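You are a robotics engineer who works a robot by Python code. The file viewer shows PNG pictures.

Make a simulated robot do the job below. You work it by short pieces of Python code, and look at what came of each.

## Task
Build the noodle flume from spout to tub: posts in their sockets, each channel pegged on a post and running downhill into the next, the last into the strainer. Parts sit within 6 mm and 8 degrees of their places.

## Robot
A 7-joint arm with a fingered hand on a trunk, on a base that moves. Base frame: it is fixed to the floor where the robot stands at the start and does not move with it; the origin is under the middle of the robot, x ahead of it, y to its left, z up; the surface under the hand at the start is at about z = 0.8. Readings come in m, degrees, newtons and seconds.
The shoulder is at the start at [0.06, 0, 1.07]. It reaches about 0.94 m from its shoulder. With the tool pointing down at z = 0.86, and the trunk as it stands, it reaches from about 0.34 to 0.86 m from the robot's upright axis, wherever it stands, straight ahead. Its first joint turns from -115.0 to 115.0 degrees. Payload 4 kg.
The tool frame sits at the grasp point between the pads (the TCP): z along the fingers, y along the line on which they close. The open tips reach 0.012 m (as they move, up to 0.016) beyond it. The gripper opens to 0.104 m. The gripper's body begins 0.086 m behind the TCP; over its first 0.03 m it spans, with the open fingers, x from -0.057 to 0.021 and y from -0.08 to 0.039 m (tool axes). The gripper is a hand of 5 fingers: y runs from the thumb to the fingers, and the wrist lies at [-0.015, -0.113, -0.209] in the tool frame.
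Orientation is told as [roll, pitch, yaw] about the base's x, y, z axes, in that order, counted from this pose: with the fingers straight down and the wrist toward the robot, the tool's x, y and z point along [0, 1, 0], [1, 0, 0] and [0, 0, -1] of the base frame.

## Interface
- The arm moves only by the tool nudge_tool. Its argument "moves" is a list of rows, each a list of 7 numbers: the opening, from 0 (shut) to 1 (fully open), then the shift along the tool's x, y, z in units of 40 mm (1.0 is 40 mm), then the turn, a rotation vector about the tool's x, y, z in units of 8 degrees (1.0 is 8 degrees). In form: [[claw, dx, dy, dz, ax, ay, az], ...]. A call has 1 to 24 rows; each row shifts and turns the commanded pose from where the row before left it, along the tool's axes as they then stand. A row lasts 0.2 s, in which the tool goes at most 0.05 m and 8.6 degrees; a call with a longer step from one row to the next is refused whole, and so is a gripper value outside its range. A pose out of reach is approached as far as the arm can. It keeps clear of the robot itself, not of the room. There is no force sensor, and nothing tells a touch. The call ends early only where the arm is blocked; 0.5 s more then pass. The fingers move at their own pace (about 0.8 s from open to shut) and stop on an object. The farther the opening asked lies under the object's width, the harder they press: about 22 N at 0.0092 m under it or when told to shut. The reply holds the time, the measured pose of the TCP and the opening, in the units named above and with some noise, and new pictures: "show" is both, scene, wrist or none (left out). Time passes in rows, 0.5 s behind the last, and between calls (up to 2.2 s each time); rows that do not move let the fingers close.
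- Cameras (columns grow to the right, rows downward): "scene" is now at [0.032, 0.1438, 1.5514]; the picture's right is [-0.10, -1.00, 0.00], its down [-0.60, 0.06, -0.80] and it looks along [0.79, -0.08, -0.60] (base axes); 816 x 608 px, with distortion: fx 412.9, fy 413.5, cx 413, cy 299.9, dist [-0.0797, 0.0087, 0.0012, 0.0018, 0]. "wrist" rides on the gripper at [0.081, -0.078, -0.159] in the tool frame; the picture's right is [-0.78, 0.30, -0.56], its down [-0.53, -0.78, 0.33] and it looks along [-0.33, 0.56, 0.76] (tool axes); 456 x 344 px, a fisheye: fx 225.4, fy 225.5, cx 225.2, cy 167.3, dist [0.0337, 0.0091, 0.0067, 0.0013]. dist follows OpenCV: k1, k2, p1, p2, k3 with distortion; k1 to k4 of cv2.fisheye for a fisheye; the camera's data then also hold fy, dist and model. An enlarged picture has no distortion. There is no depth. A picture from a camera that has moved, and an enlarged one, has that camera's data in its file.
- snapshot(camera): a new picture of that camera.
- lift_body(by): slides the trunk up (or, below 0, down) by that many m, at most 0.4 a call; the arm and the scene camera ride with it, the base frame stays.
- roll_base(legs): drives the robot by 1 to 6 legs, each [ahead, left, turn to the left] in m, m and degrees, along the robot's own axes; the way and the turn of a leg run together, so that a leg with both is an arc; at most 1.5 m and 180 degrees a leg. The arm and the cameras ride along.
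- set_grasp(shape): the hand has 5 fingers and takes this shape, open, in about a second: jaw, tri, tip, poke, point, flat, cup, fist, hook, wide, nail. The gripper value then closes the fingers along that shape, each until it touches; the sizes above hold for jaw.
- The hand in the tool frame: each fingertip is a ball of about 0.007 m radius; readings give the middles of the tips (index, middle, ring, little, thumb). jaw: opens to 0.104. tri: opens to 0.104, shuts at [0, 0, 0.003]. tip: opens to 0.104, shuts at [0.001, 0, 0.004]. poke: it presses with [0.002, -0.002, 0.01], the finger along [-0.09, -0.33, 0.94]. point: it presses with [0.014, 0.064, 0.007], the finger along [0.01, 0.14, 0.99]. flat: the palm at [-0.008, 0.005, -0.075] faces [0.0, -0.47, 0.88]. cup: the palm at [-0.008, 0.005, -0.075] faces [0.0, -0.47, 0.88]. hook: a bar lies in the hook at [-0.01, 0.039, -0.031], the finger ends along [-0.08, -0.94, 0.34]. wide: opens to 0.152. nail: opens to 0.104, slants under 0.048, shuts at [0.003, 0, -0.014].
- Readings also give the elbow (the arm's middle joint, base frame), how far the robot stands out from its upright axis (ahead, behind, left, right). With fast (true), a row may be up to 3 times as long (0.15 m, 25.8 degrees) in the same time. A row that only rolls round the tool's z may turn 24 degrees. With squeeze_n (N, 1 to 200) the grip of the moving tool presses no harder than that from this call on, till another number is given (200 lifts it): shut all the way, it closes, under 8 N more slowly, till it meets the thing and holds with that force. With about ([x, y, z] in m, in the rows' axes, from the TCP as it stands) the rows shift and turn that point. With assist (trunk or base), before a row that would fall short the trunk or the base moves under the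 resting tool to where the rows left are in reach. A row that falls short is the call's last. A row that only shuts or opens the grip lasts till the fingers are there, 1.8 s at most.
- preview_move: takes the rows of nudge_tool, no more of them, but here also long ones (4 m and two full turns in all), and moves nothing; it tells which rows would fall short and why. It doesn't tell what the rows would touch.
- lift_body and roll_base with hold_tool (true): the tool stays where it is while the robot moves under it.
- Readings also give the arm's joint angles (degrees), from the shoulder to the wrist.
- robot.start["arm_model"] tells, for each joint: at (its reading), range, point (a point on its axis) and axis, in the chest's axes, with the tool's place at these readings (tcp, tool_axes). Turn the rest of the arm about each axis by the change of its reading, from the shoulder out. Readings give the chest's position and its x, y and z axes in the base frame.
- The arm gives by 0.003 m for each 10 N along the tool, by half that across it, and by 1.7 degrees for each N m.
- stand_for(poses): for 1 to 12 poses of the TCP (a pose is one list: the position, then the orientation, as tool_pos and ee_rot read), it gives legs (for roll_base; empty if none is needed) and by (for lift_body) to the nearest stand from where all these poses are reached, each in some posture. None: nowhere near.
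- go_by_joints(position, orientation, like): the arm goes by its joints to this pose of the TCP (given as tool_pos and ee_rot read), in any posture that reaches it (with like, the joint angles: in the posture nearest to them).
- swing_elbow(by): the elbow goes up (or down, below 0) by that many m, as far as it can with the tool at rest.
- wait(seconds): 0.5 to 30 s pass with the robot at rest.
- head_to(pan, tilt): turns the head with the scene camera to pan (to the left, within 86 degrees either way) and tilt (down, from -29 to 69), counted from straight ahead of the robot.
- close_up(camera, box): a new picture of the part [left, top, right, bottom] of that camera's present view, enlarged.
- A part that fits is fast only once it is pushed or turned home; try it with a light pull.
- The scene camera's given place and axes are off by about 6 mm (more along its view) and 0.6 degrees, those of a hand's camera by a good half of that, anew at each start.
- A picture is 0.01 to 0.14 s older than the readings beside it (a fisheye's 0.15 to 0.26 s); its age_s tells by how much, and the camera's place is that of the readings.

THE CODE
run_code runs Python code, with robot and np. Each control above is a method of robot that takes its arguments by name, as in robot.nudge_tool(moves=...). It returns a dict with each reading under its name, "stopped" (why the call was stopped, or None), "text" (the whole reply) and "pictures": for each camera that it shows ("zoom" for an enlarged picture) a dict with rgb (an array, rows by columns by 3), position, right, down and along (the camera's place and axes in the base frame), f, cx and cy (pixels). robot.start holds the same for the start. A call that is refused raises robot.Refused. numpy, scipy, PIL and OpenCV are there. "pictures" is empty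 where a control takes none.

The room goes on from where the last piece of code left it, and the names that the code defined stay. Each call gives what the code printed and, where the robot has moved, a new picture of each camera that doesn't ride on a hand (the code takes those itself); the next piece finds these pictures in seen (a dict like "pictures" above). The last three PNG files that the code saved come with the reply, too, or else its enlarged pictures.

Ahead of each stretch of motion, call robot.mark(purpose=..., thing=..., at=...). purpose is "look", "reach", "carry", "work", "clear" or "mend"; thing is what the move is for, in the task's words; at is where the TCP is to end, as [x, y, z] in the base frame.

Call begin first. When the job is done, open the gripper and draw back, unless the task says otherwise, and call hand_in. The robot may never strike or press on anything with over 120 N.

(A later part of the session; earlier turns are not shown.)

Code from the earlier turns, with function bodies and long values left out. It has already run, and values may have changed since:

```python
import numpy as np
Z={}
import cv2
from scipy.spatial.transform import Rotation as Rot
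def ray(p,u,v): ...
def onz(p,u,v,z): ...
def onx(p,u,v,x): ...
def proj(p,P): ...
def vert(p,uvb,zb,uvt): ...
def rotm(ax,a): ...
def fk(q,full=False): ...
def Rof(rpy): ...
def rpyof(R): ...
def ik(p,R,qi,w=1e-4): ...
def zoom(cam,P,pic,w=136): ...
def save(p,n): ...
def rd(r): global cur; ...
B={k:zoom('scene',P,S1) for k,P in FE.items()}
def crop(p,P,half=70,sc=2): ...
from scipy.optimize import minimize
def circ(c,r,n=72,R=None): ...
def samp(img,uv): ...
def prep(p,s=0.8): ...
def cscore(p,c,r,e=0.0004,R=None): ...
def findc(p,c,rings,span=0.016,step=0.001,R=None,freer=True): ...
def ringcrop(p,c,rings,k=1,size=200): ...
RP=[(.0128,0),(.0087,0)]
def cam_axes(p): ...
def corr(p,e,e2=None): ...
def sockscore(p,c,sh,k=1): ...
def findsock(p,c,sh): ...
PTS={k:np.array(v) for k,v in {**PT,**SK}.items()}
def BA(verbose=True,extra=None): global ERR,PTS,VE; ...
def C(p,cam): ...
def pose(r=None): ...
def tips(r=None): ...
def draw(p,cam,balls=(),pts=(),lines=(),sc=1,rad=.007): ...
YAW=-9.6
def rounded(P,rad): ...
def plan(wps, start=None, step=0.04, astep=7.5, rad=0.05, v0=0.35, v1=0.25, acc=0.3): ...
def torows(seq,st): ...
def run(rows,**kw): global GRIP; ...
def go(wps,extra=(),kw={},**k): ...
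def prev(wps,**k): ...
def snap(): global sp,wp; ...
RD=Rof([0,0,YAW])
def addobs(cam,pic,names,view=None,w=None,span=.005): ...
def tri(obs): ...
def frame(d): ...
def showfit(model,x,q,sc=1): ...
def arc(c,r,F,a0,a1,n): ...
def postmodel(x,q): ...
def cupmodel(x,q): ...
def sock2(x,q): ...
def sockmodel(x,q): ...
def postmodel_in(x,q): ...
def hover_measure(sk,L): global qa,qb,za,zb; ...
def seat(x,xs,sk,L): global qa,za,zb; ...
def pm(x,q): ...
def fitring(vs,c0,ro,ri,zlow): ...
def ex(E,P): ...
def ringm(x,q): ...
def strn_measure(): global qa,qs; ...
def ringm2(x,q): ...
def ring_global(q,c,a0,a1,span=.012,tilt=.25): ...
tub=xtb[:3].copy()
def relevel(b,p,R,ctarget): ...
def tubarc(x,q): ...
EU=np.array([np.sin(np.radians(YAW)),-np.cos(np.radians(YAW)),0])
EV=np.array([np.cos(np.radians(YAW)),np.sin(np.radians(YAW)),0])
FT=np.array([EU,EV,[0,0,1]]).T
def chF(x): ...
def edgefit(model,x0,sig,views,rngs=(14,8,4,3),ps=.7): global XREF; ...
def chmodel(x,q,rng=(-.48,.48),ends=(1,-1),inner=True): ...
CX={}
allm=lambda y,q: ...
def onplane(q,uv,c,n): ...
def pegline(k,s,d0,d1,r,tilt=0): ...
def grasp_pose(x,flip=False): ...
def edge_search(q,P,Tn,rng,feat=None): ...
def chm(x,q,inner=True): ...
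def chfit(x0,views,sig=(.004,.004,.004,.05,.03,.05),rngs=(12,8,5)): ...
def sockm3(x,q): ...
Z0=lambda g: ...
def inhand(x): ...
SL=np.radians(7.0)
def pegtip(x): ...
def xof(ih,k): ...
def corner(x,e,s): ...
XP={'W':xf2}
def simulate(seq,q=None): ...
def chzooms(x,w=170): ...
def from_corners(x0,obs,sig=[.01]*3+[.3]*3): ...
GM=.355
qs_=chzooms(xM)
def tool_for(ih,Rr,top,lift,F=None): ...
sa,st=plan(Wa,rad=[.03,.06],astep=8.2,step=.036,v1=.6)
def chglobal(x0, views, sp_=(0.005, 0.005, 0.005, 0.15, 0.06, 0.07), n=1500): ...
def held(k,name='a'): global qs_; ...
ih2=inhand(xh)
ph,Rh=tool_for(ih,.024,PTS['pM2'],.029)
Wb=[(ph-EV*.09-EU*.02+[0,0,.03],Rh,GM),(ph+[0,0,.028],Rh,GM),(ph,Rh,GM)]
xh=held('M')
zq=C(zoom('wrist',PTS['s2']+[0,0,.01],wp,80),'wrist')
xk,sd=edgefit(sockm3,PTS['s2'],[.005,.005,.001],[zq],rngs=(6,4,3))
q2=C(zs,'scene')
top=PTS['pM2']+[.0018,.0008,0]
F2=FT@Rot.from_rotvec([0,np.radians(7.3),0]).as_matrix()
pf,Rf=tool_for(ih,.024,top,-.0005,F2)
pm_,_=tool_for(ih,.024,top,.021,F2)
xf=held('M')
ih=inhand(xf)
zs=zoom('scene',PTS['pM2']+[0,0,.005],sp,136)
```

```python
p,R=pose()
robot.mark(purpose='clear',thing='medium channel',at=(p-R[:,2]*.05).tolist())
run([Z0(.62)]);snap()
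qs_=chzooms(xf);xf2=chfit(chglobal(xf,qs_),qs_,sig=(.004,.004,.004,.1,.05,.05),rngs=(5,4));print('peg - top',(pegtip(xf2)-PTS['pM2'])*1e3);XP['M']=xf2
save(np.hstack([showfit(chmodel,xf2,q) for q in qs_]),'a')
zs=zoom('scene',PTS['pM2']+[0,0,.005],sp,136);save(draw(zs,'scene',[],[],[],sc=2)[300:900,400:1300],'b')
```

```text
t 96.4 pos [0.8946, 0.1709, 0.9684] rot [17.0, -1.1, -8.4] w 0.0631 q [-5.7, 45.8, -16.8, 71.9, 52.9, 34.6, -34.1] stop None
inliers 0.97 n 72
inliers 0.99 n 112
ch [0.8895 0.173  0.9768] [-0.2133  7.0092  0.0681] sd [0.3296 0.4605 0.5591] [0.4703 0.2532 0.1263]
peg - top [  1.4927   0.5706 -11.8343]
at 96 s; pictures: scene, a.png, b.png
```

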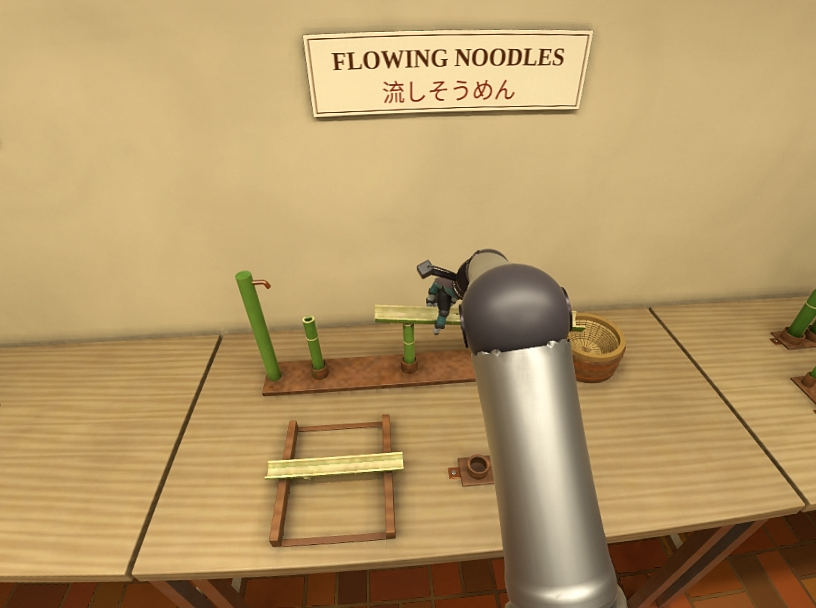

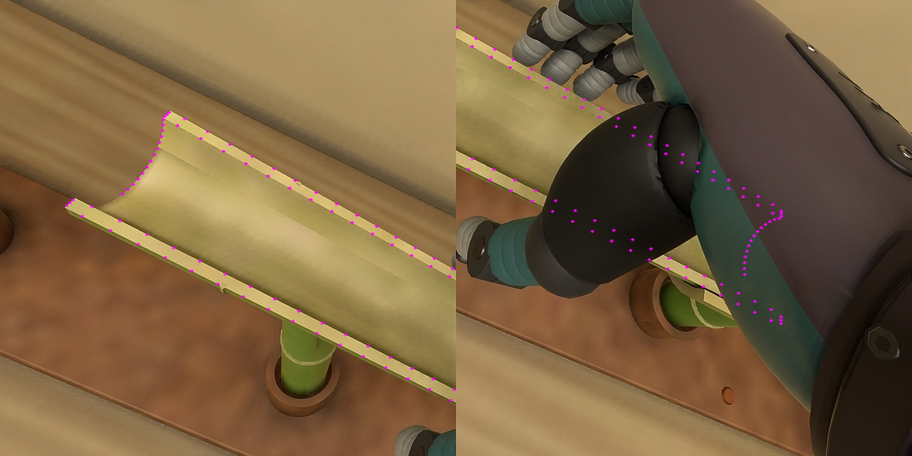

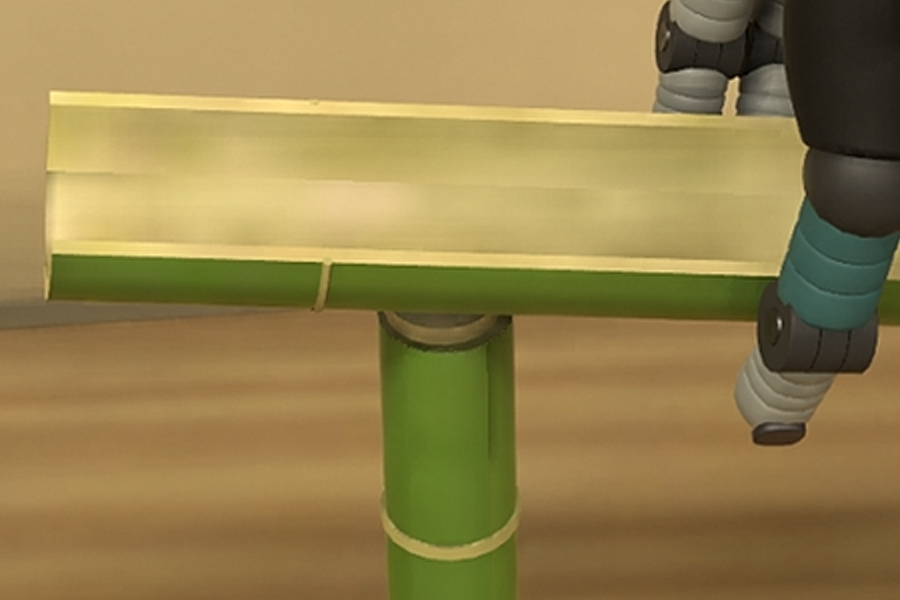

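```python
CHOFF=np.array([.001,-.003,-.0025])
p,R=pose();tg,Rg=grasp_pose(CX['N'])
robot.mark(purpose='reach',thing='narrow channel',at=tg.tolist())
W=[(p-R[:,2]*.085,R,.62),(p+[-.13,.08,.075],Rof([9,0,YAW]),.56),(tg+[0,0,.11],Rg,.52),(tg+[0,0,.022],Rg,.52)]
prev(W,rad=[.035,.07,.06])
go(W,rad=[.035,.07,.06],v1=.25,acc=.25,extra=[Z0(.52)]);snap()
qs_=chzooms(CX['N']);xN=chfit(chglobal(CX['N'],qs_,sp_=(.006,.006,.004,.03,.01,.02)),qs_,rngs=(5,4));print((xN-CX['N'])[:3]*1e3);inhand(xN)
save(np.hstack([showfit(chmodel,xN,q) for q in qs_]),'a')
zs=zoom('scene',(XP['W'][:3]+XP['M'][:3])/2,sp,260);save(showfit(lambda y,q:chmodel(XP['W'],q)+chmodel(XP['M'],q),None,C(zs,'scene')),'b')
```

```text
16 every row is in reach
fingertips at the last pose, as now bent (base frame): [[0.702, 0.431, 0.858], [0.698, 0.415, 0.858], [0.695, 0.398, 0.862], [0.696, 0.384, 0.874], [0.622, 0.439, 0.859]]
t 100.3 pos [0.6642, 0.4314, 0.8611] rot [0.2, 0.1, -9.7] w 0.0547 q [-75.3, 41.8, -44.2, 114.1, 16.6, 6.0, 31.2] stop None
rows 18 err mm [ 2.2133 -0.9053 -1.4   ] deg [0.214  0.0647 0.0717]
inliers 0.95 n 90
inliers 0.98 n 145
ch [0.6589 0.4336 0.8427] [-0.0886  0.2693  0.0195] sd [0.1992 0.2821 0.3688] [0.4767 0.2878 0.1139]
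[-0.2666 -0.1699 -0.2563]
in hand [ 1.2468 -5.535  18.3705] [0.0109 0.0691 0.1197]
at 100 s; pictures: scene, a.png, b.png
```

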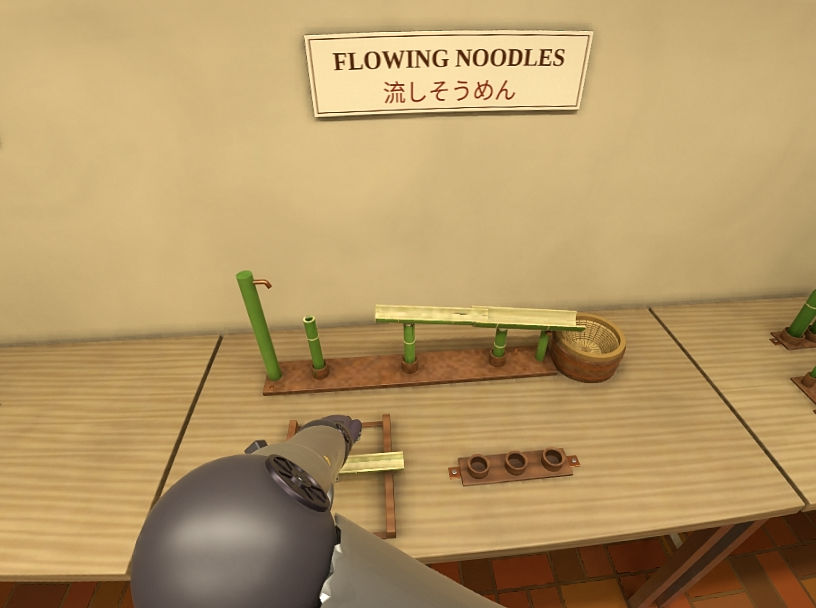

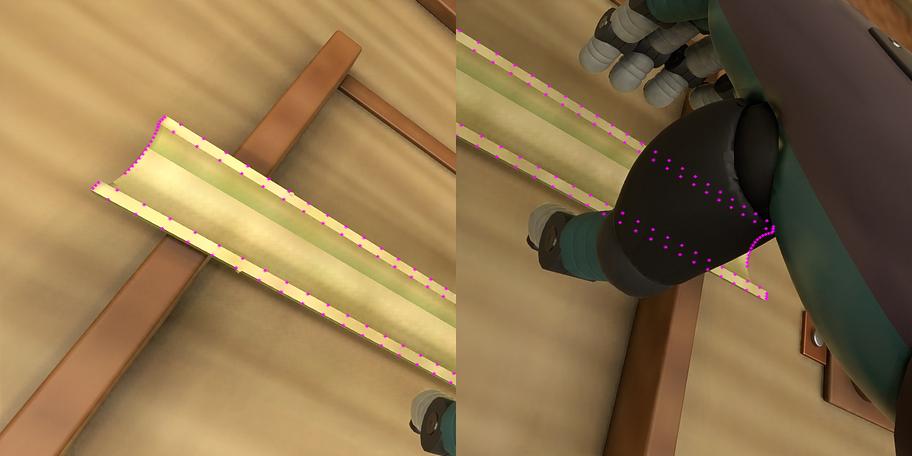

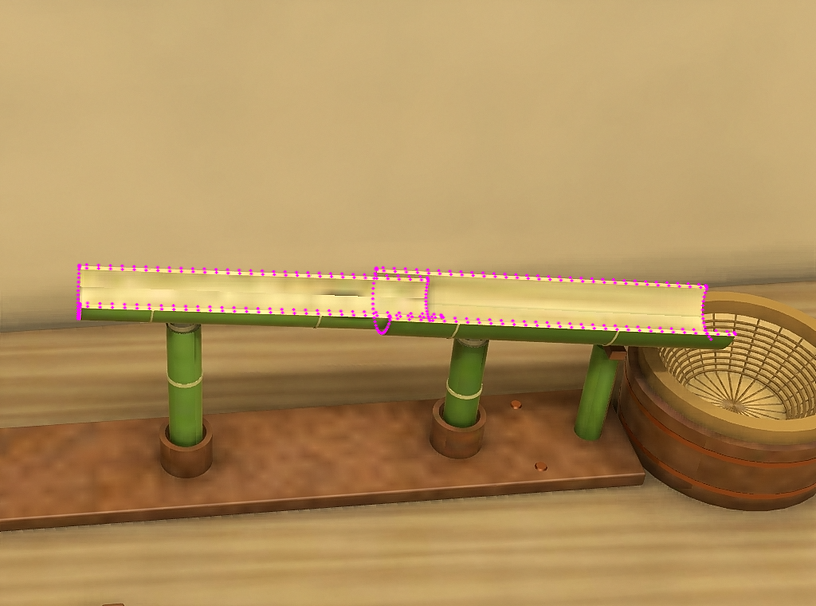

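```python
tg,Rg=grasp_pose(xN);GN=.25
robot.mark(purpose='reach',thing='narrow channel',at=tg.tolist())
go([(tg,Rg,.48)],step=.012,v0=.7,v1=.5,extra=[Z0(GN)]);snap();print(cur['fingertips'])
ih=(CHOFF,np.array([[-1,0,0],[0,1,0],[0,0,-1.]]).T)
xg=held('N');ih=inhand(xg)
zc=zoom('wrist',pose()[0],wp,110);save(draw(zc,'wrist',tips()),'b')
```

```text
t 102.5 pos [0.6601, 0.431, 0.8419] rot [0.2, 0.1, -9.6] w 0.0304 q [-73.8, 44.2, -41.7, 114.5, 17.4, 2.9, 31.7] stop None
rows 4 err mm [-1.6252 -1.1448  1.6563] deg [ 0.2139  0.0653 -0.0199]
[[0.0053, 0.022, 0.0039], [-0.0113, 0.0214, 0.0029], [-0.0286, 0.0222, 0.0003], [-0.043, 0.0213, -0.0121], [0.001, -0.0203, 0.0013]]
inliers 0.9 n 86
inliers 0.97 n 134
ch [0.6586 0.434  0.8413] [ 1.8106  0.1535 -2.7153] sd [0.273  0.3514 0.3882] [0.5358 0.3175 0.1295]
in hand [ 2.6643 -1.9933  0.6298] [ 1.9154 -0.0441 -2.7118]
at 103 s; pictures: scene, a.png, b.png
```

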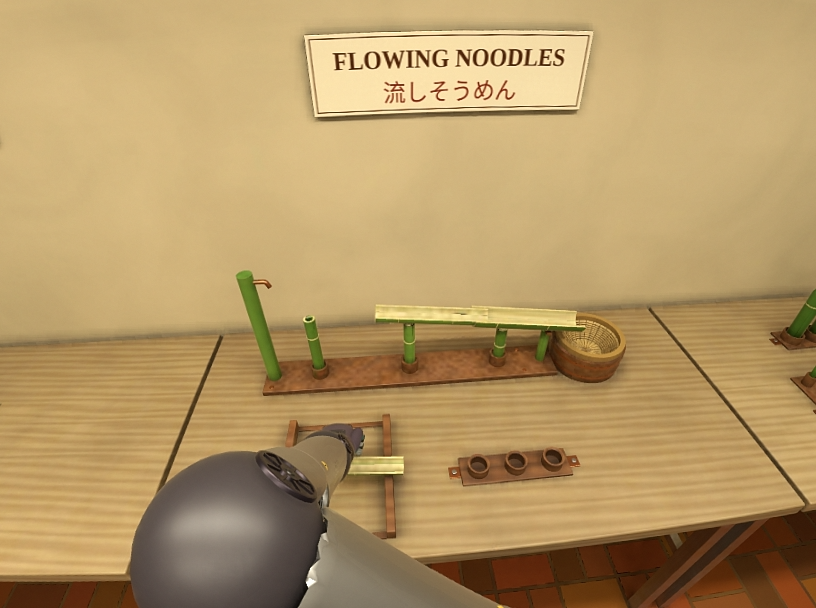

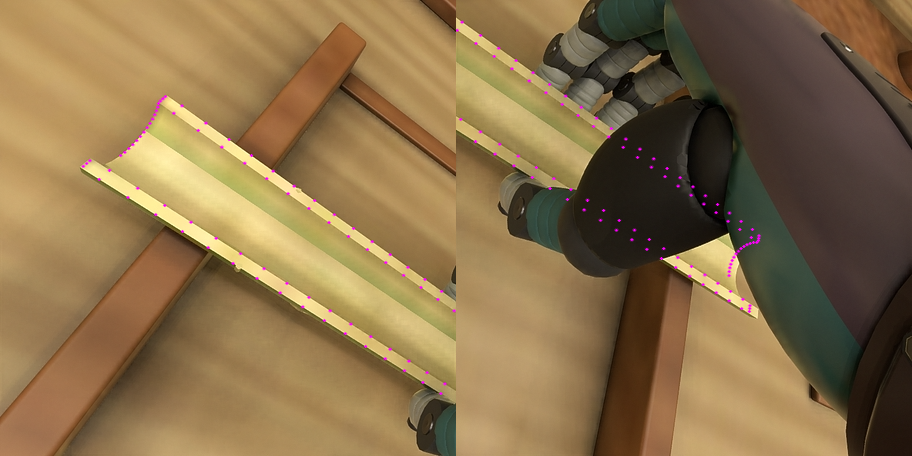

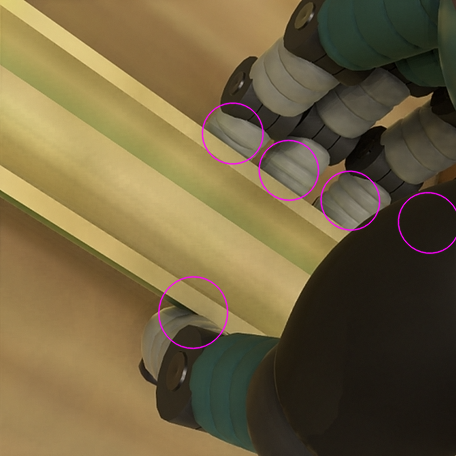

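```python
x1=from_corners(xg,[(qs_[0],-1,1,(166,96)),(qs_[0],-1,-1,(81,168)),(qs_[1],1,-1,(300,318))],sig=[.01]*3+[.03,.02,.1])
xg=chfit(x1,qs_,rngs=(3,3));ih=inhand(xg)
noz,e=tri([(Z['base'],'scene',(171,128)),(B['spout'],'scene',(476,312))]);print('nozzle',noz,e,FT.T@(noz-PTS['pL1']))
ph,Rh=tool_for(ih,.018,PTS['pL1'],.029);print(ph,rpyof(Rh))
xx=np.r_[ph+Rh@ih[0],0,SL,0,CX['N'][6:]];print('upstream rim at hover',FT.T@(corner(xx,-1,0)-PTS['pL1']))
p,R=pose()
robot.mark(purpose='carry',thing='narrow channel',at=(ph-[0,0,.029]).tolist())
pa=ph-EV*.10+EU*.01+[0,0,.012]
Wa=[(p+[0,0,.10],R,GN),(pa,Rh,GN)]
prev(Wa+[(ph,Rh,GN)],rad=[.06,.02],step=.034)
go(Wa,rad=.06,step=.034,v1=.5);snap();print(cur['fingertips'])
xh=held('N');ih2=inhand(xh)
```

```text
corner res [ 0.7  0.  -0.6  0.1 -0.1 -0.1]
inliers 0.95 n 87
inliers 0.98 n 139
ch [0.6568 0.4333 0.8446] [-0.658   0.2265 -2.6967] sd [0.2408 0.3012 0.3367] [0.4271 0.2764 0.1198]
in hand [ 1.6843 -3.6284 -2.729 ] [-0.5533  0.0289 -2.6974]
nozzle [0.9479 0.5095 1.0697] [0.1 0.1] [-0.067   0.0033  0.0865]
[0.9276 0.3864 1.0268] [ 6.9511 -0.877  -6.9897]
upstream rim at hover [-0.0727 -0.      0.0624]
14 every row is in reach
fingertips at the last pose, as now bent (base frame): [[0.949, 0.393, 1.024], [0.947, 0.376, 1.023], [0.944, 0.359, 1.024], [0.942, 0.343, 1.035], [0.906, 0.393, 1.025]]
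t 105.4 pos [0.8266, 0.3948, 1.0371] rot [6.6, -0.9, -7.1] w 0.0269 q [-48.4, 34.6, -37.1, 81.4, 22.3, 32.6, 9.2] stop None
rows 11 err mm [-0.6834  1.5777 -1.7228] deg [-0.3513  0.0202 -0.1158]
[[0.0053, 0.022, 0.0039], [-0.011, 0.0212, 0.0039], [-0.0284, 0.0216, -0.0007], [-0.0434, 0.0189, -0.0122], [-0.0011, -0.0224, 0.0028]]
inliers 0.91 n 88
inliers 0.95 n 134
ch [0.8259 0.3977 1.0375] [ 3.694   5.7356 -0.4486] sd [0.2866 0.425  0.3732] [0.5955 0.3171 0.158 ]
in hand [ 2.8544 -1.0947 -0.1193] [ 3.0857 -0.9666 -2.8156]
at 105 s; pictures: scene, a.png
```

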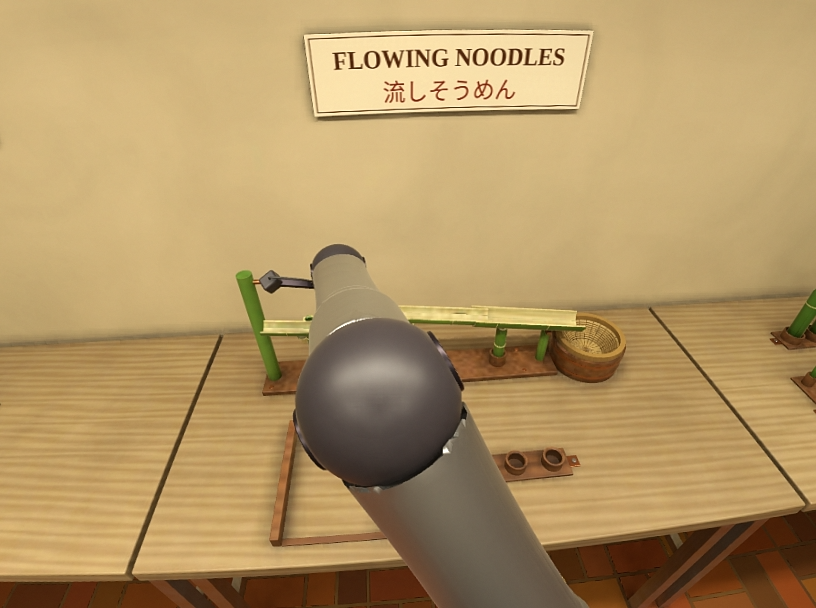

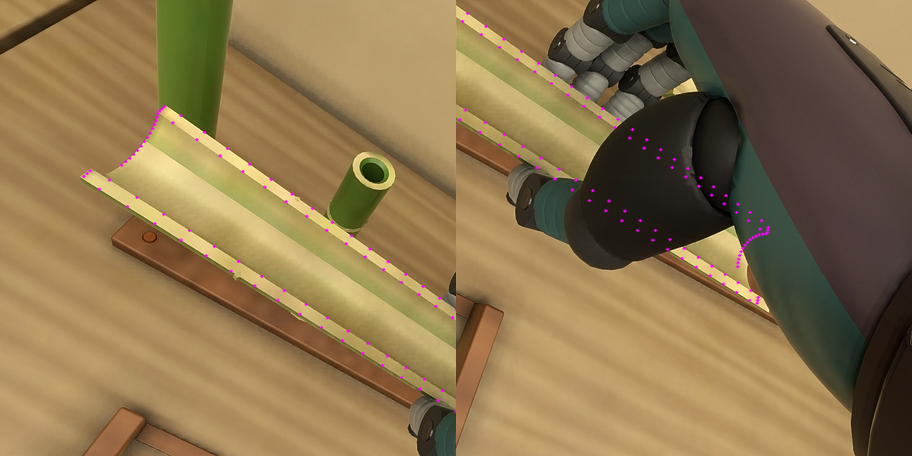

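```python
def endzooms(x):
    return [C(zoom('wrist',corner(x,-1,0),wp,76),'wrist'),C(zoom('wrist',corner(x,1,-1),wp,60),'wrist'),C(zoom('wrist',x[:3]-chF(x)[:,0]*.055,wp,90),'wrist')]
ez=endzooms(xh)
save(np.hstack([showfit(chmodel,xh,q) for q in ez]),'a');save(np.hstack([q['rgb'] for q in ez]),'b')
zq=C(zoom('wrist',PTS['pL1'],wp,76),'wrist')
def topm(x,q): return [(*arc(x[:3],.013,np.eye(3),0,6.2,40),None),(*arc(x[:3],.0088,np.eye(3),0,6.2,40),None)]
c,_=findc(zq,PTS['pL1'],RP,span=.006,step=.0007);xt,sd=edgefit(topm,c,[.005,.005,.002],[zq],rngs=(4,3));print((xt-PTS['pL1'])*1e3,sd*1e3);save(showfit(topm,xt,zq),'c')
```

```text
inliers 0.91 n 83
[ 5.6713 -0.8121 -2.8205] [0.5403 0.0818 0.6798]
at 105 s; pictures: a.png, b.png, c.png
```

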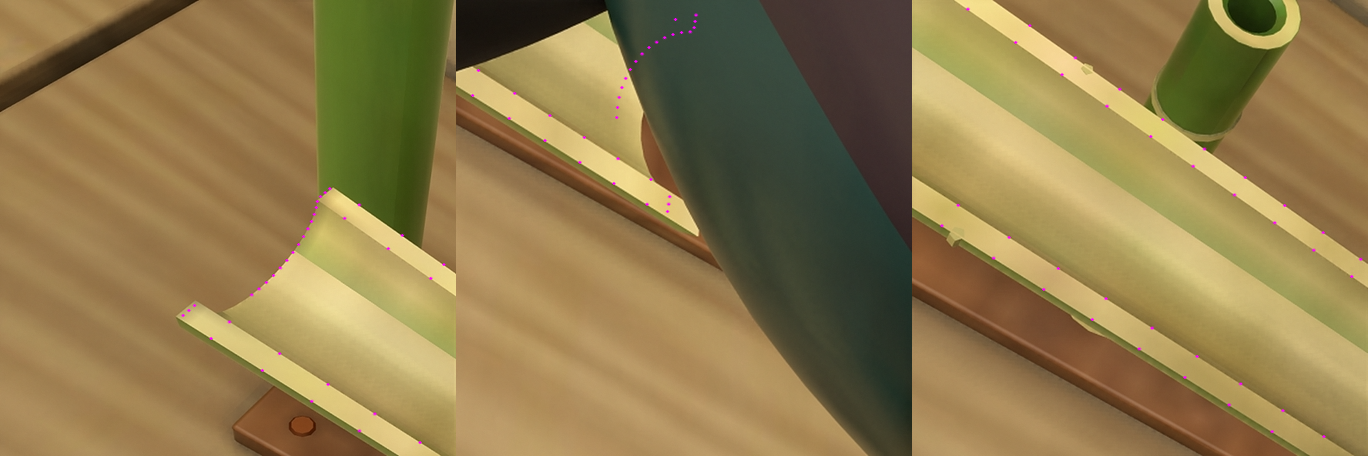

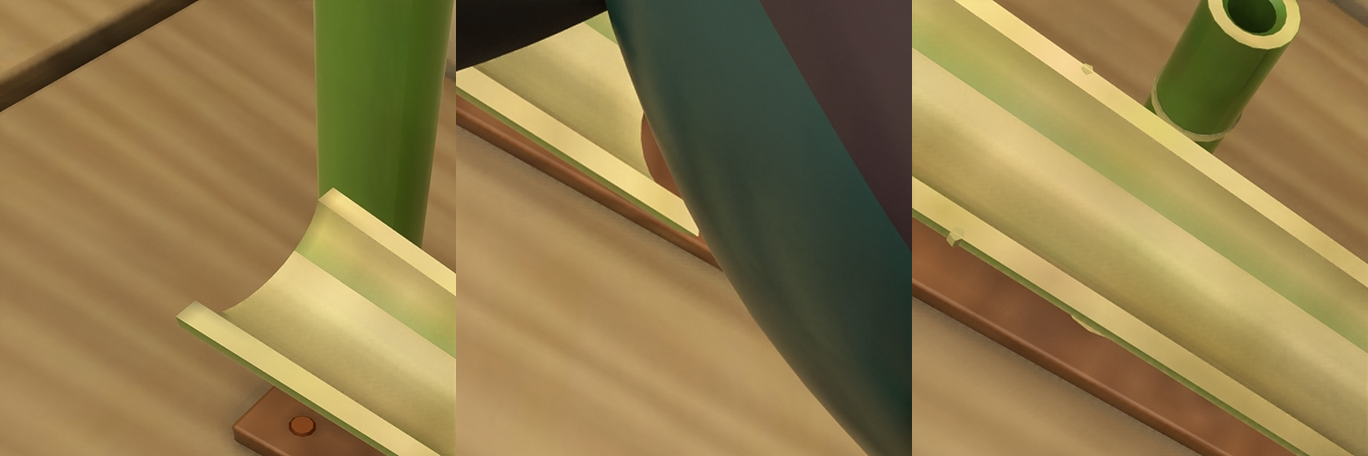

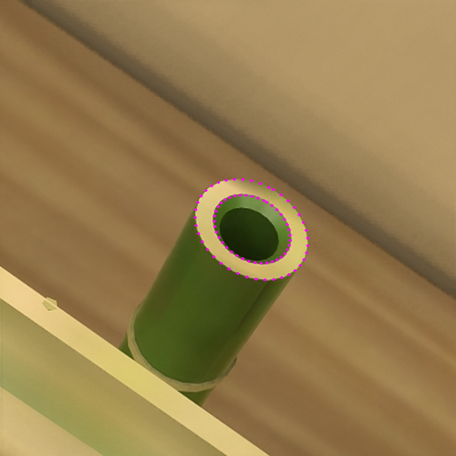

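```python
x1=from_corners(xh,[(ez[0],-1,1,(333,188)),(ez[0],-1,-1,(176,318)),(ez[1],1,-1,(242,236))],sig=[.01]*3+[.1,.1,.1]);print(x1[:3],np.degrees(x1[3:6]))
xh=chfit(x1,qs_+ez,rngs=(2.5,));ih=inhand(xh)
ph,Rh=tool_for(ih,.018,PTS['pL1']+[.001,0,0],.028);print(ph,rpyof(Rh))
go([(ph+[0,0,.008]-EV*.01,Rh,GN),(ph,Rh,GN)],rad=.01,step=.025,v0=.6,extra=[Z0(GN),Z0(GN)]);snap()
x0=xof(ih,'N');qs_=chzooms(x0);ez=endzooms(x0)
xh=chfit(x0,qs_+ez,rngs=(5,3));ih=inhand(xh)
zq=C(zoom('wrist',PTS['s1']+[0,0,.04],wp,80),'wrist')
xk,sd=edgefit(sockm3,PTS['s1'],[.005,.005,.001],[zq],rngs=(6,4,3));print('socket',(xk-PTS['s1'])*1e3,'peg - top',(pegtip(xh)-PTS['pL1'])*1e3)
save(np.hstack([showfit(chmodel,xh,q) for q in ez]),'a');save(showfit(sockm3,xk,zq),'c')
zs=zoom('scene',PTS['pL1']+[0,0,.02],sp,136);q2=C(zs,'scene');q2['rgb']=draw(zs,'scene',[pegtip(xh)],[PTS['pL1']],rad=.006);save(showfit(chmodel,xh,q2),'b')
```

```text
corner res [-0.1 -0.   0.1  0.  -0.   0. ]
[0.8238 0.3968 1.0412] [ 1.372   5.1607 -0.5159]
inliers 0.97 n 135
inliers 0.98 n 217
ch [0.8237 0.3967 1.0414] [ 0.7784  5.3866 -0.4571] sd [0.1271 0.1837 0.1516] [0.2448 0.1411 0.069 ]
in hand [ 2.0454 -3.0546 -4.1779] [ 0.1691 -1.253  -2.9915]
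[0.928  0.3864 1.0243] [ 8.2473 -0.2293 -6.6126]
t 107.3 pos [0.927, 0.3876, 1.0249] rot [8.3, -0.3, -6.6] w 0.0283 q [-34.3, 49.8, -30.6, 55.8, 27.0, 41.5, 7.6] stop None
rows 9 err mm [-0.9564  1.1853  0.6362] deg [ 0.0442 -0.0763  0.0128]
inliers 0.82 n 109
inliers 0.92 n 182
ch [0.9235 0.3894 1.0313] [-0.1461  7.7416 -0.6307] sd [0.1573 0.2288 0.1813] [0.2891 0.182  0.0931]
in hand [ 2.295  -3.61   -6.1248] [ 0.0217 -0.5627 -3.6517]
inliers 0.98 n 103
socket [1.9786 0.5886 1.7264] peg - top [ 0.0469  1.5013 18.8297]
at 107 s; pictures: scene, a.png, c.png, b.png
```

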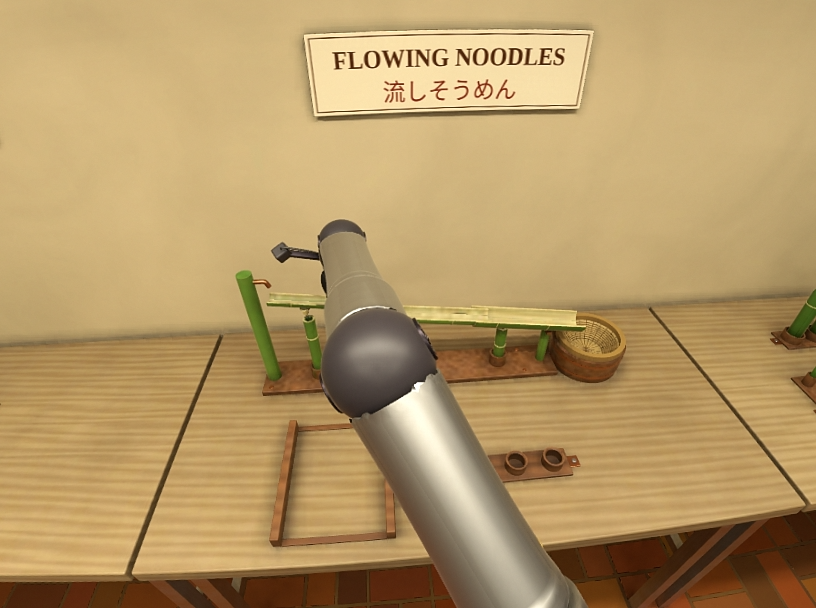

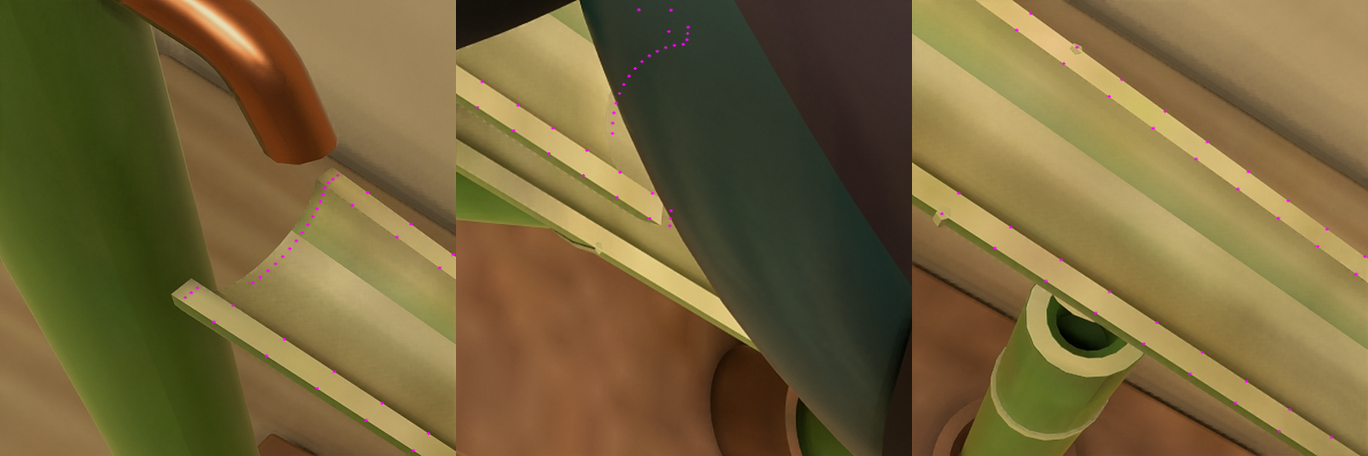

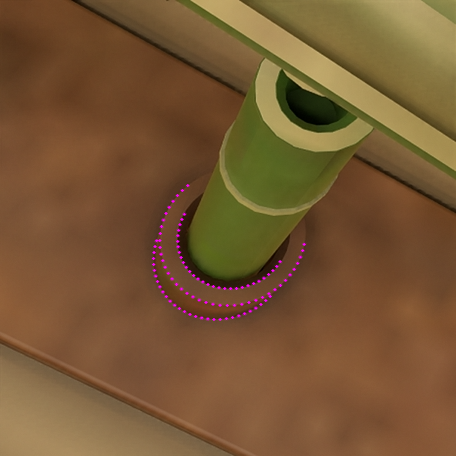

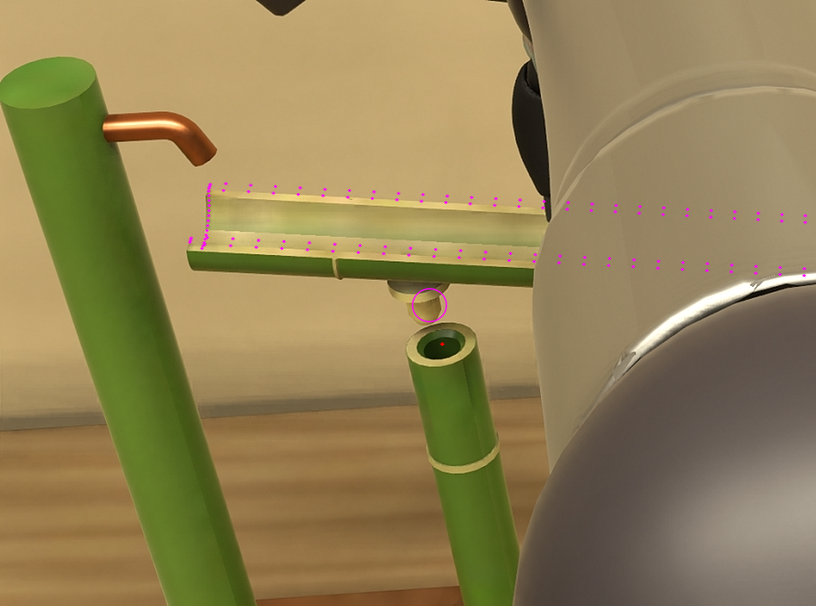

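```python
x1=from_corners(xh,[(ez[0],-1,1,(333,168)),(ez[0],-1,-1,(172,294)),(ez[1],1,-1,(205,225))],sig=[.01]*3+[.1,.1,.1]);print(x1[:3],np.degrees(x1[3:6]))
xh=chfit(x1,qs_+ez,rngs=(2.5,));ih=inhand(xh)
def topm2(x,q):
    v=q['position']-x[:3];a=np.arctan2(v[1],v[0]);return [(*arc(x[:3],.013,np.eye(3),a-1.5,a+1.3,40),None),(*arc(x[:3],.0088,np.eye(3),a-1.5,a+1.3,40),None)]
xt,sd=edgefit(topm2,PTS['pL1']+[.002,0,0],[.005,.005,.001],[zq,ez[2]],rngs=(8,4,3));print('top',(xt-PTS['pL1'])*1e3,sd*1e3,'peg - top',(pegtip(xh)-xt)*1e3)
qsc=C(zs,'scene');pt=onz(qsc,424,309,PTS['pL1'][2]+(pegtip(xh)-xt)[2]);tt=onz(qsc,441,345,PTS['pL1'][2]);print('scene peg - top',(pt-tt)*1e3)
save(np.hstack([showfit(chmodel,xh,ez[0]),showfit(chmodel,xh,ez[1]),showfit(topm2,xt,ez[2])]),'a')
```

```text
corner res [-0. -0.  0.  0. -0.  0.]
[0.9238 0.3906 1.0311] [-1.2342  8.077  -0.4351]
inliers 0.95 n 121
inliers 0.98 n 196
ch [0.9239 0.391  1.0313] [-0.137   7.8703 -0.5815] sd [0.1285 0.2028 0.1357] [0.2449 0.1562 0.0798]
in hand [ 3.8719 -3.4206 -5.8992] [ 0.0306 -0.4343 -3.6018]
inliers 0.81 n 163
top [ 4.4586  0.1733 -5.8825] [0.2305 0.0406 0.7291] peg - top [-4.0703  2.9609 24.8438]
scene peg - top [-9.1696  2.4093 24.8438]
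at 107 s; pictures: a.png
```

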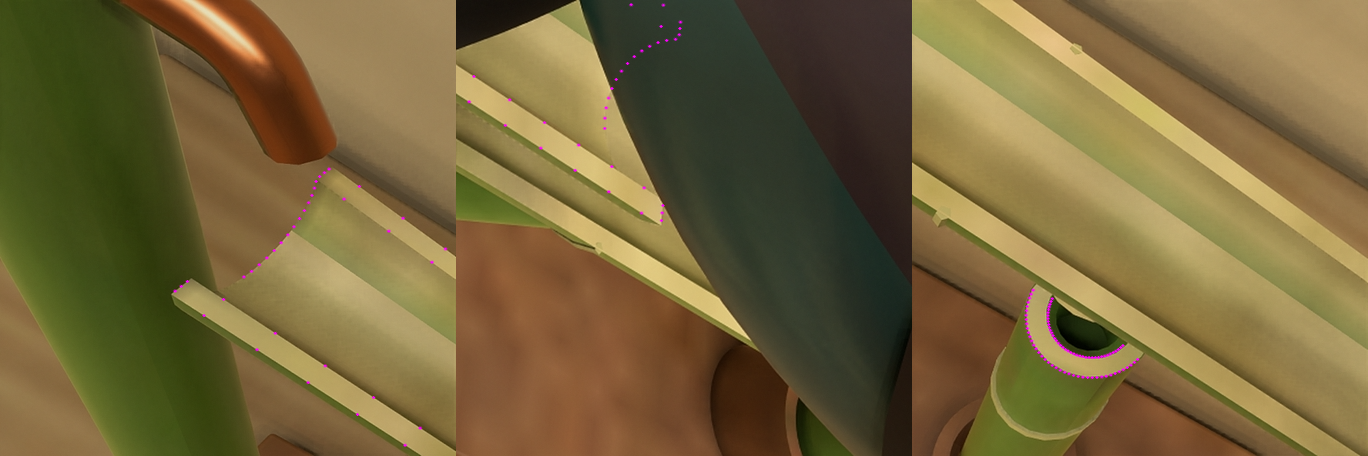

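```python
top=PTS['pL1']+[.001,.0002,.0012]
pf,Rf=tool_for(ih,.018,top,-.0005);pm_,_=tool_for(ih,.018,top,.022);print(pf-pose()[0],rpyof(Rf))
go([(pm_,Rf,GN),(pf,Rf,GN)],step=.008,astep=3,rad=.003,v0=.7,v1=.5,extra=[Z0(GN)]);snap()
x0=xof(ih,'N');qs_=chzooms(x0);ez=endzooms(x0)
xf=chfit(x0,qs_+ez,rngs=(8,5,3));inhand(xf);print('peg - top',(pegtip(xf)-top)*1e3)
save(np.hstack([showfit(chmodel,xf,q) for q in ez]),'a')
zs=zoom('scene',PTS['pL1']+[0,0,.005],sp,136);save(draw(zs,'scene',[],[],[],sc=2)[300:900,300:1200],'b')
```

```text
[ 0.0012 -0.0026 -0.0298] [ 7.4212 -0.4219 -6.0229]
t 108.7 pos [0.9303, 0.3858, 0.9967] rot [7.5, -0.5, -5.7] w 0.0283 q [-34.5, 52.0, -30.9, 57.4, 29.5, 38.2, 4.7] stop None
rows 6 err mm [2.1061 0.8403 1.6448] deg [ 0.0704 -0.0858  0.3235]
inliers 0.95 n 131
inliers 0.97 n 208
ch [0.9268 0.3883 1.0007] [0.0593 7.0802 0.3813] sd [0.1105 0.1704 0.1254] [0.2103 0.1272 0.0661]
in hand [ 2.6967 -3.6605 -3.7453] [ 0.0333 -0.4379 -3.5478]
peg - top [  1.4533   0.0525 -13.5705]
at 109 s; pictures: scene, a.png, b.png
```

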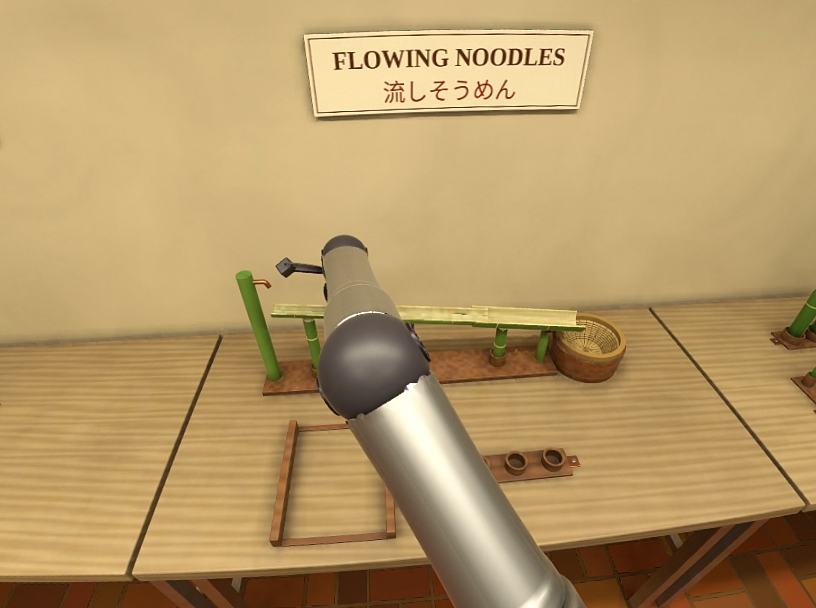

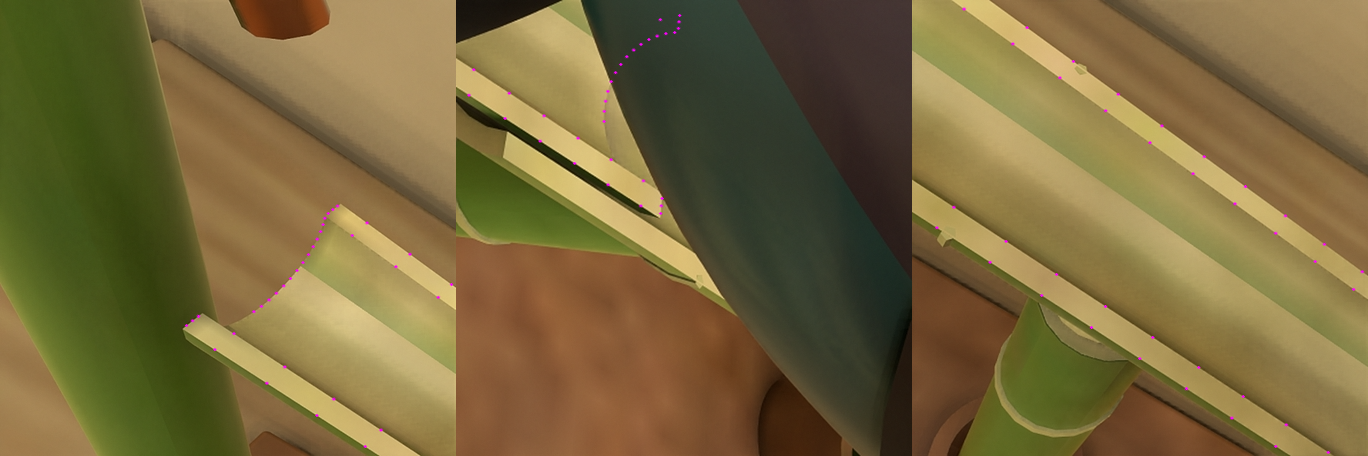

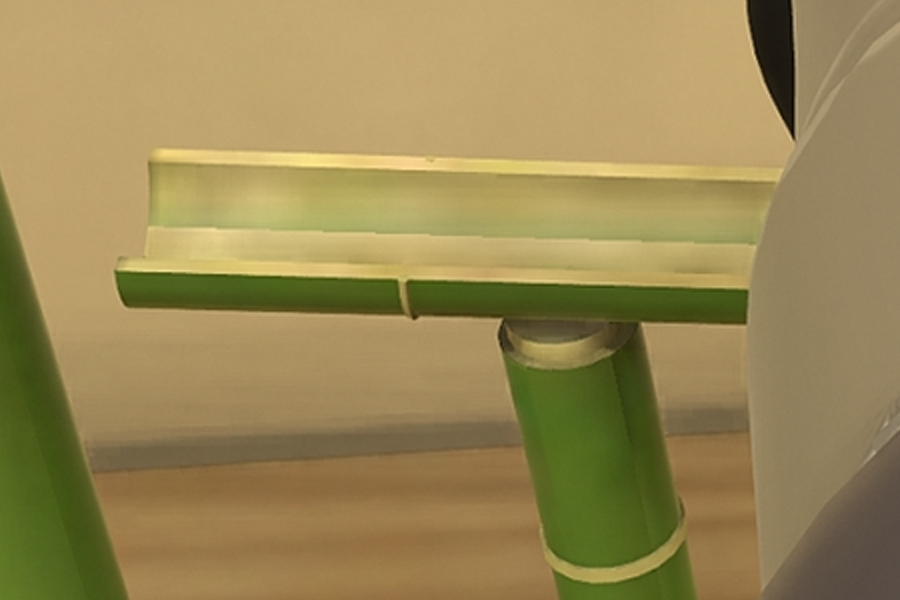

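```python
p,R=pose();home=np.array([.50,-.09,1.17])
robot.mark(purpose='clear',thing='narrow channel',at=home.tolist())
run([Z0(.52)])
p,R=pose()
W=[(p-R[:,2]*.095,R,.55),(np.array([.72,.22,1.14]),RD,.9),(home,RD,1.)]
prev(W,rad=[.04,.1])
go(W,rad=[.04,.1],extra=[Z0(1.)]);snap()
XP['N']=xf
zz={}
for k in 'NMW':
    zz[k]=C(zoom('scene',XP[k][:3]-[0,0,.02],sp,150),'scene')
save(zoom('scene',PTS['pM2']+EU*.07-[0,0,.01],sp,420),'a')
ims=[]
for k in 'NMW':
    x=chfit(XP[k],[zz[k]],sig=(.002,.003,.0005,.03,.01,.03),rngs=(5,3));XP[k+'f']=x;ims.append(showfit(chmodel,x,zz[k])[150:400])
    print(k,'peg-top',FT.T@(pegtip(x)-PTS[dict(N='pL1',M='pM2',W='pS3')[k]])*1e3,'ends v',[(EV@(corner(x,e,0)-PTS['s2'])*1e3).round(1) for e in(-1,1)])
save(np.vstack(ims),'b')
zt=C(zoom('scene',tub,sp,136),'scene');save(zt,'c')
```

```text
t 109.9 pos [0.9303, 0.3855, 0.9966] rot [7.5, -0.5, -5.7] w 0.0539 q [-34.5, 52.0, -30.9, 57.4, 29.5, 38.2, 4.7] stop None
21 every row is in reach
fingertips at the last pose, as now bent (base frame): [[0.531, -0.088, 1.166], [0.528, -0.105, 1.166], [0.525, -0.121, 1.17], [0.525, -0.136, 1.182], [0.462, -0.083, 1.167]]
t 115.0 pos [0.4976, -0.0884, 1.1688] rot [0.0, -0.1, -9.9] w 0.1007 q [-17.5, 9.1, -80.0, 94.7, 44.1, 68.6, -70.9] stop None
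rows 22 err mm [-2.4  1.6 -1.2] deg [-0.0169 -0.0986 -0.3   ]
inliers 0.94 n 104
inliers 0.97 n 162
ch [0.927  0.3882 0.9988] [0.0022 7.1498 0.4538] sd [0.3338 0.1522 0.2742] [0.1351 0.1945 0.2406]
N peg-top [ -0.6021   2.4315 -14.284 ] ends v [np.float64(1.7), np.float64(3.7)]
inliers 0.97 n 98
inliers 0.97 n 156
ch [0.89   0.1725 0.9745] [-0.1319  6.963   0.0925] sd [0.4703 0.1336 0.3823] [0.1023 0.1212 0.151 ]
M peg-top [ -0.427   1.99  -14.124] ends v [np.float64(2.0), np.float64(2.4)]
inliers 0.98 n 98
inliers 0.99 n 158
ch [ 0.8507 -0.0438  0.9501] [-0.102   6.9744 -1.2245] sd [0.5373 0.3333 0.4954] [0.0817 0.067  0.0822]
W peg-top [  0.7468   0.4811 -13.3915] ends v [np.float64(2.3), np.float64(-3.3)]
at 115 s; pictures: scene, a.png, b.png, c.png
```

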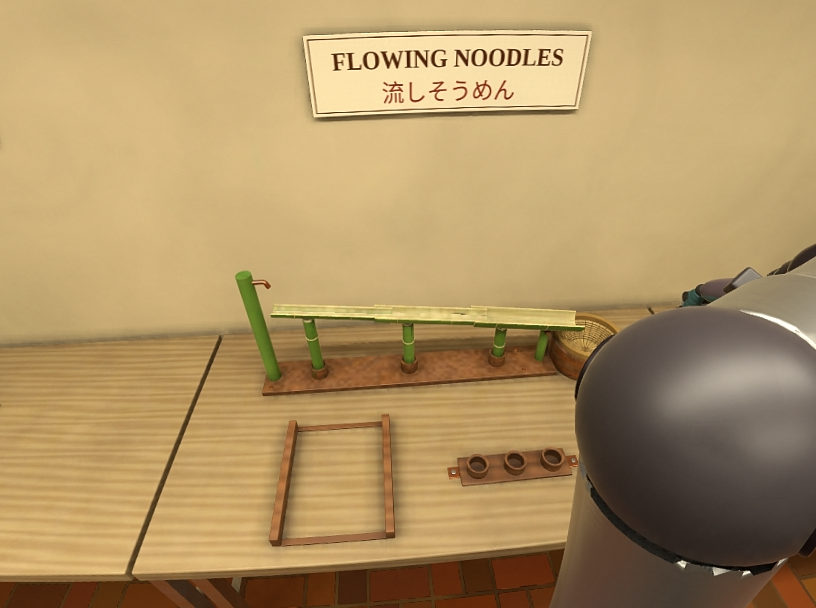

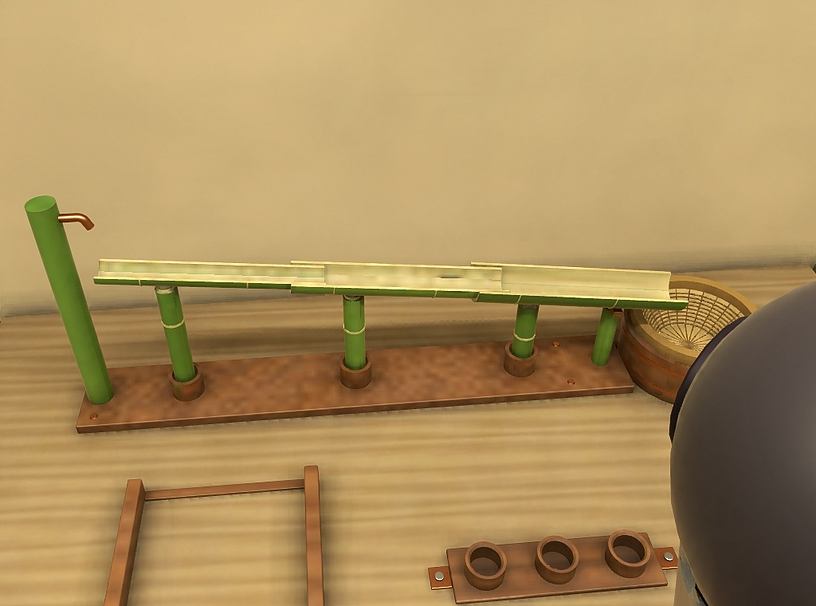

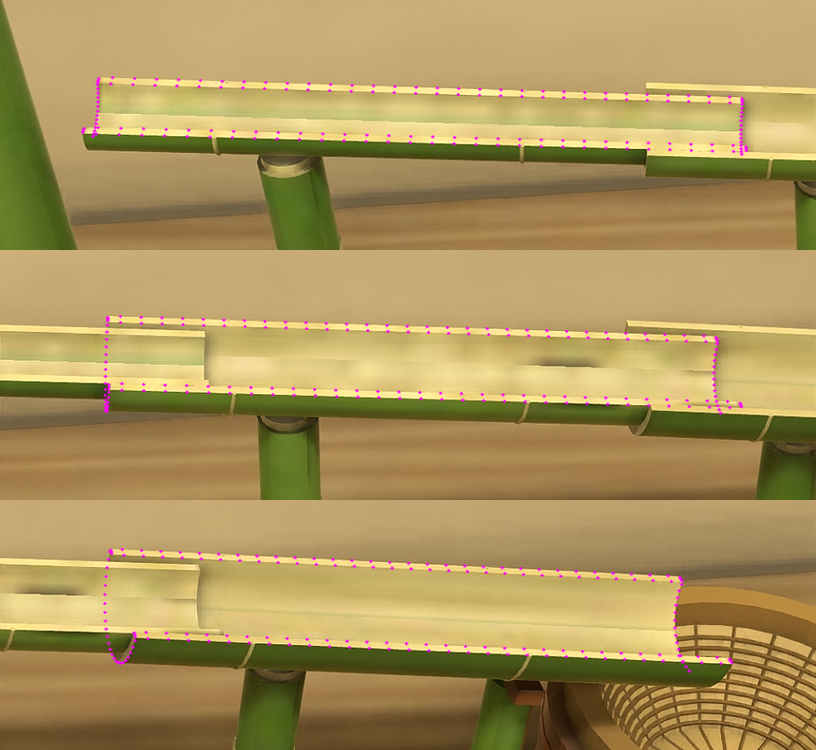

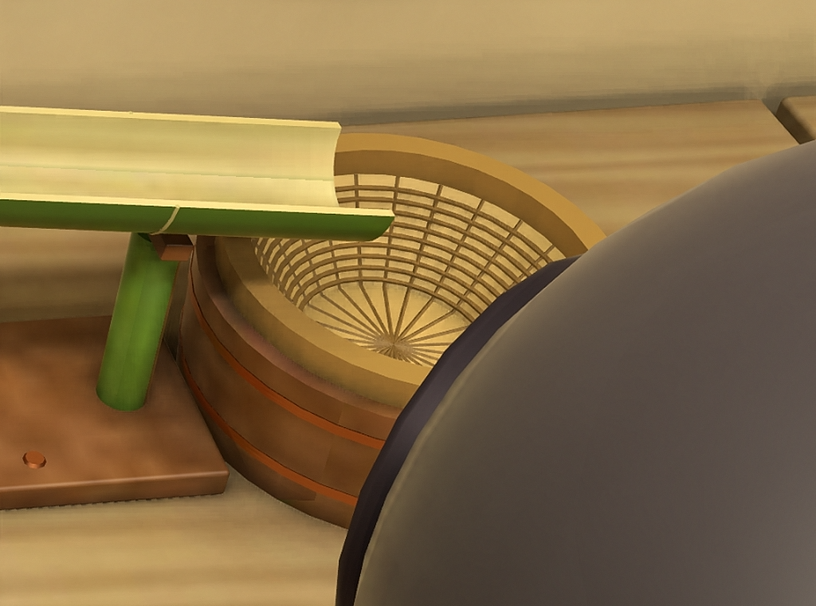

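```python
zt=C(zoom('wrist',tub+[0,0,.012],wp,110),'wrist')
def ringall(x,q): return [(*arc(x[:3],.0818,np.eye(3),np.radians(110),np.radians(410),70),None),(*arc(x[:3],.0698,np.eye(3),np.radians(110),np.radians(410),70),None)]
c,_=findc(zt,tub+[0,0,.0135],[(.0818,0),(.0698,0)],span=.008,step=.001,freer=False)
xs_,sd=edgefit(ringall,c,[.005,.005,.0002],[zt],rngs=(3,2))
def tubo(x,q): return [(*arc(x[:3],.0877,np.eye(3),np.radians(105),np.radians(215),60),None)]
xt_,sd=edgefit(tubo,np.r_[xs_[:2],tub[2]],[.003,.003,.0001],[zt],rngs=(4,2));print('strainer',xs_,'tub',xt_,(xs_-xt_)*1e3)
zw=C(zoom('wrist',PTS['pS3'],wp,150),'wrist')
xw=chfit(XP['Wf'],[zw,zz['W']],rngs=(6,4));print('W ends v',[(EV@(corner(xw,e,0)-PTS['s3'])*1e3).round(1) for e in(-1,0,1)])
save(np.hstack([showfit(lambda y,q:ringall(xs_,q)+tubo(xt_,q),None,zt),zw['rgb'],cv2.resize(wp['rgb'],(604,456))]),'a')
```

```text
inliers 0.9 n 130
inliers 1.0 n 57
strainer [ 0.8246 -0.2107  0.8798] tub [ 0.8242 -0.2083  0.8664] [ 0.3841 -2.4741 13.4015]
inliers 0.93 n 184
inliers 0.87 n 304
ch [ 0.8515 -0.0443  0.9494] [-0.0273  6.904  -1.3065] sd [0.3417 0.1942 0.3095] [0.08   0.0525 0.0646]
W ends v [np.float64(3.2), np.float64(0.2), np.float64(-2.7)]
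at 115 s; pictures: a.png
```

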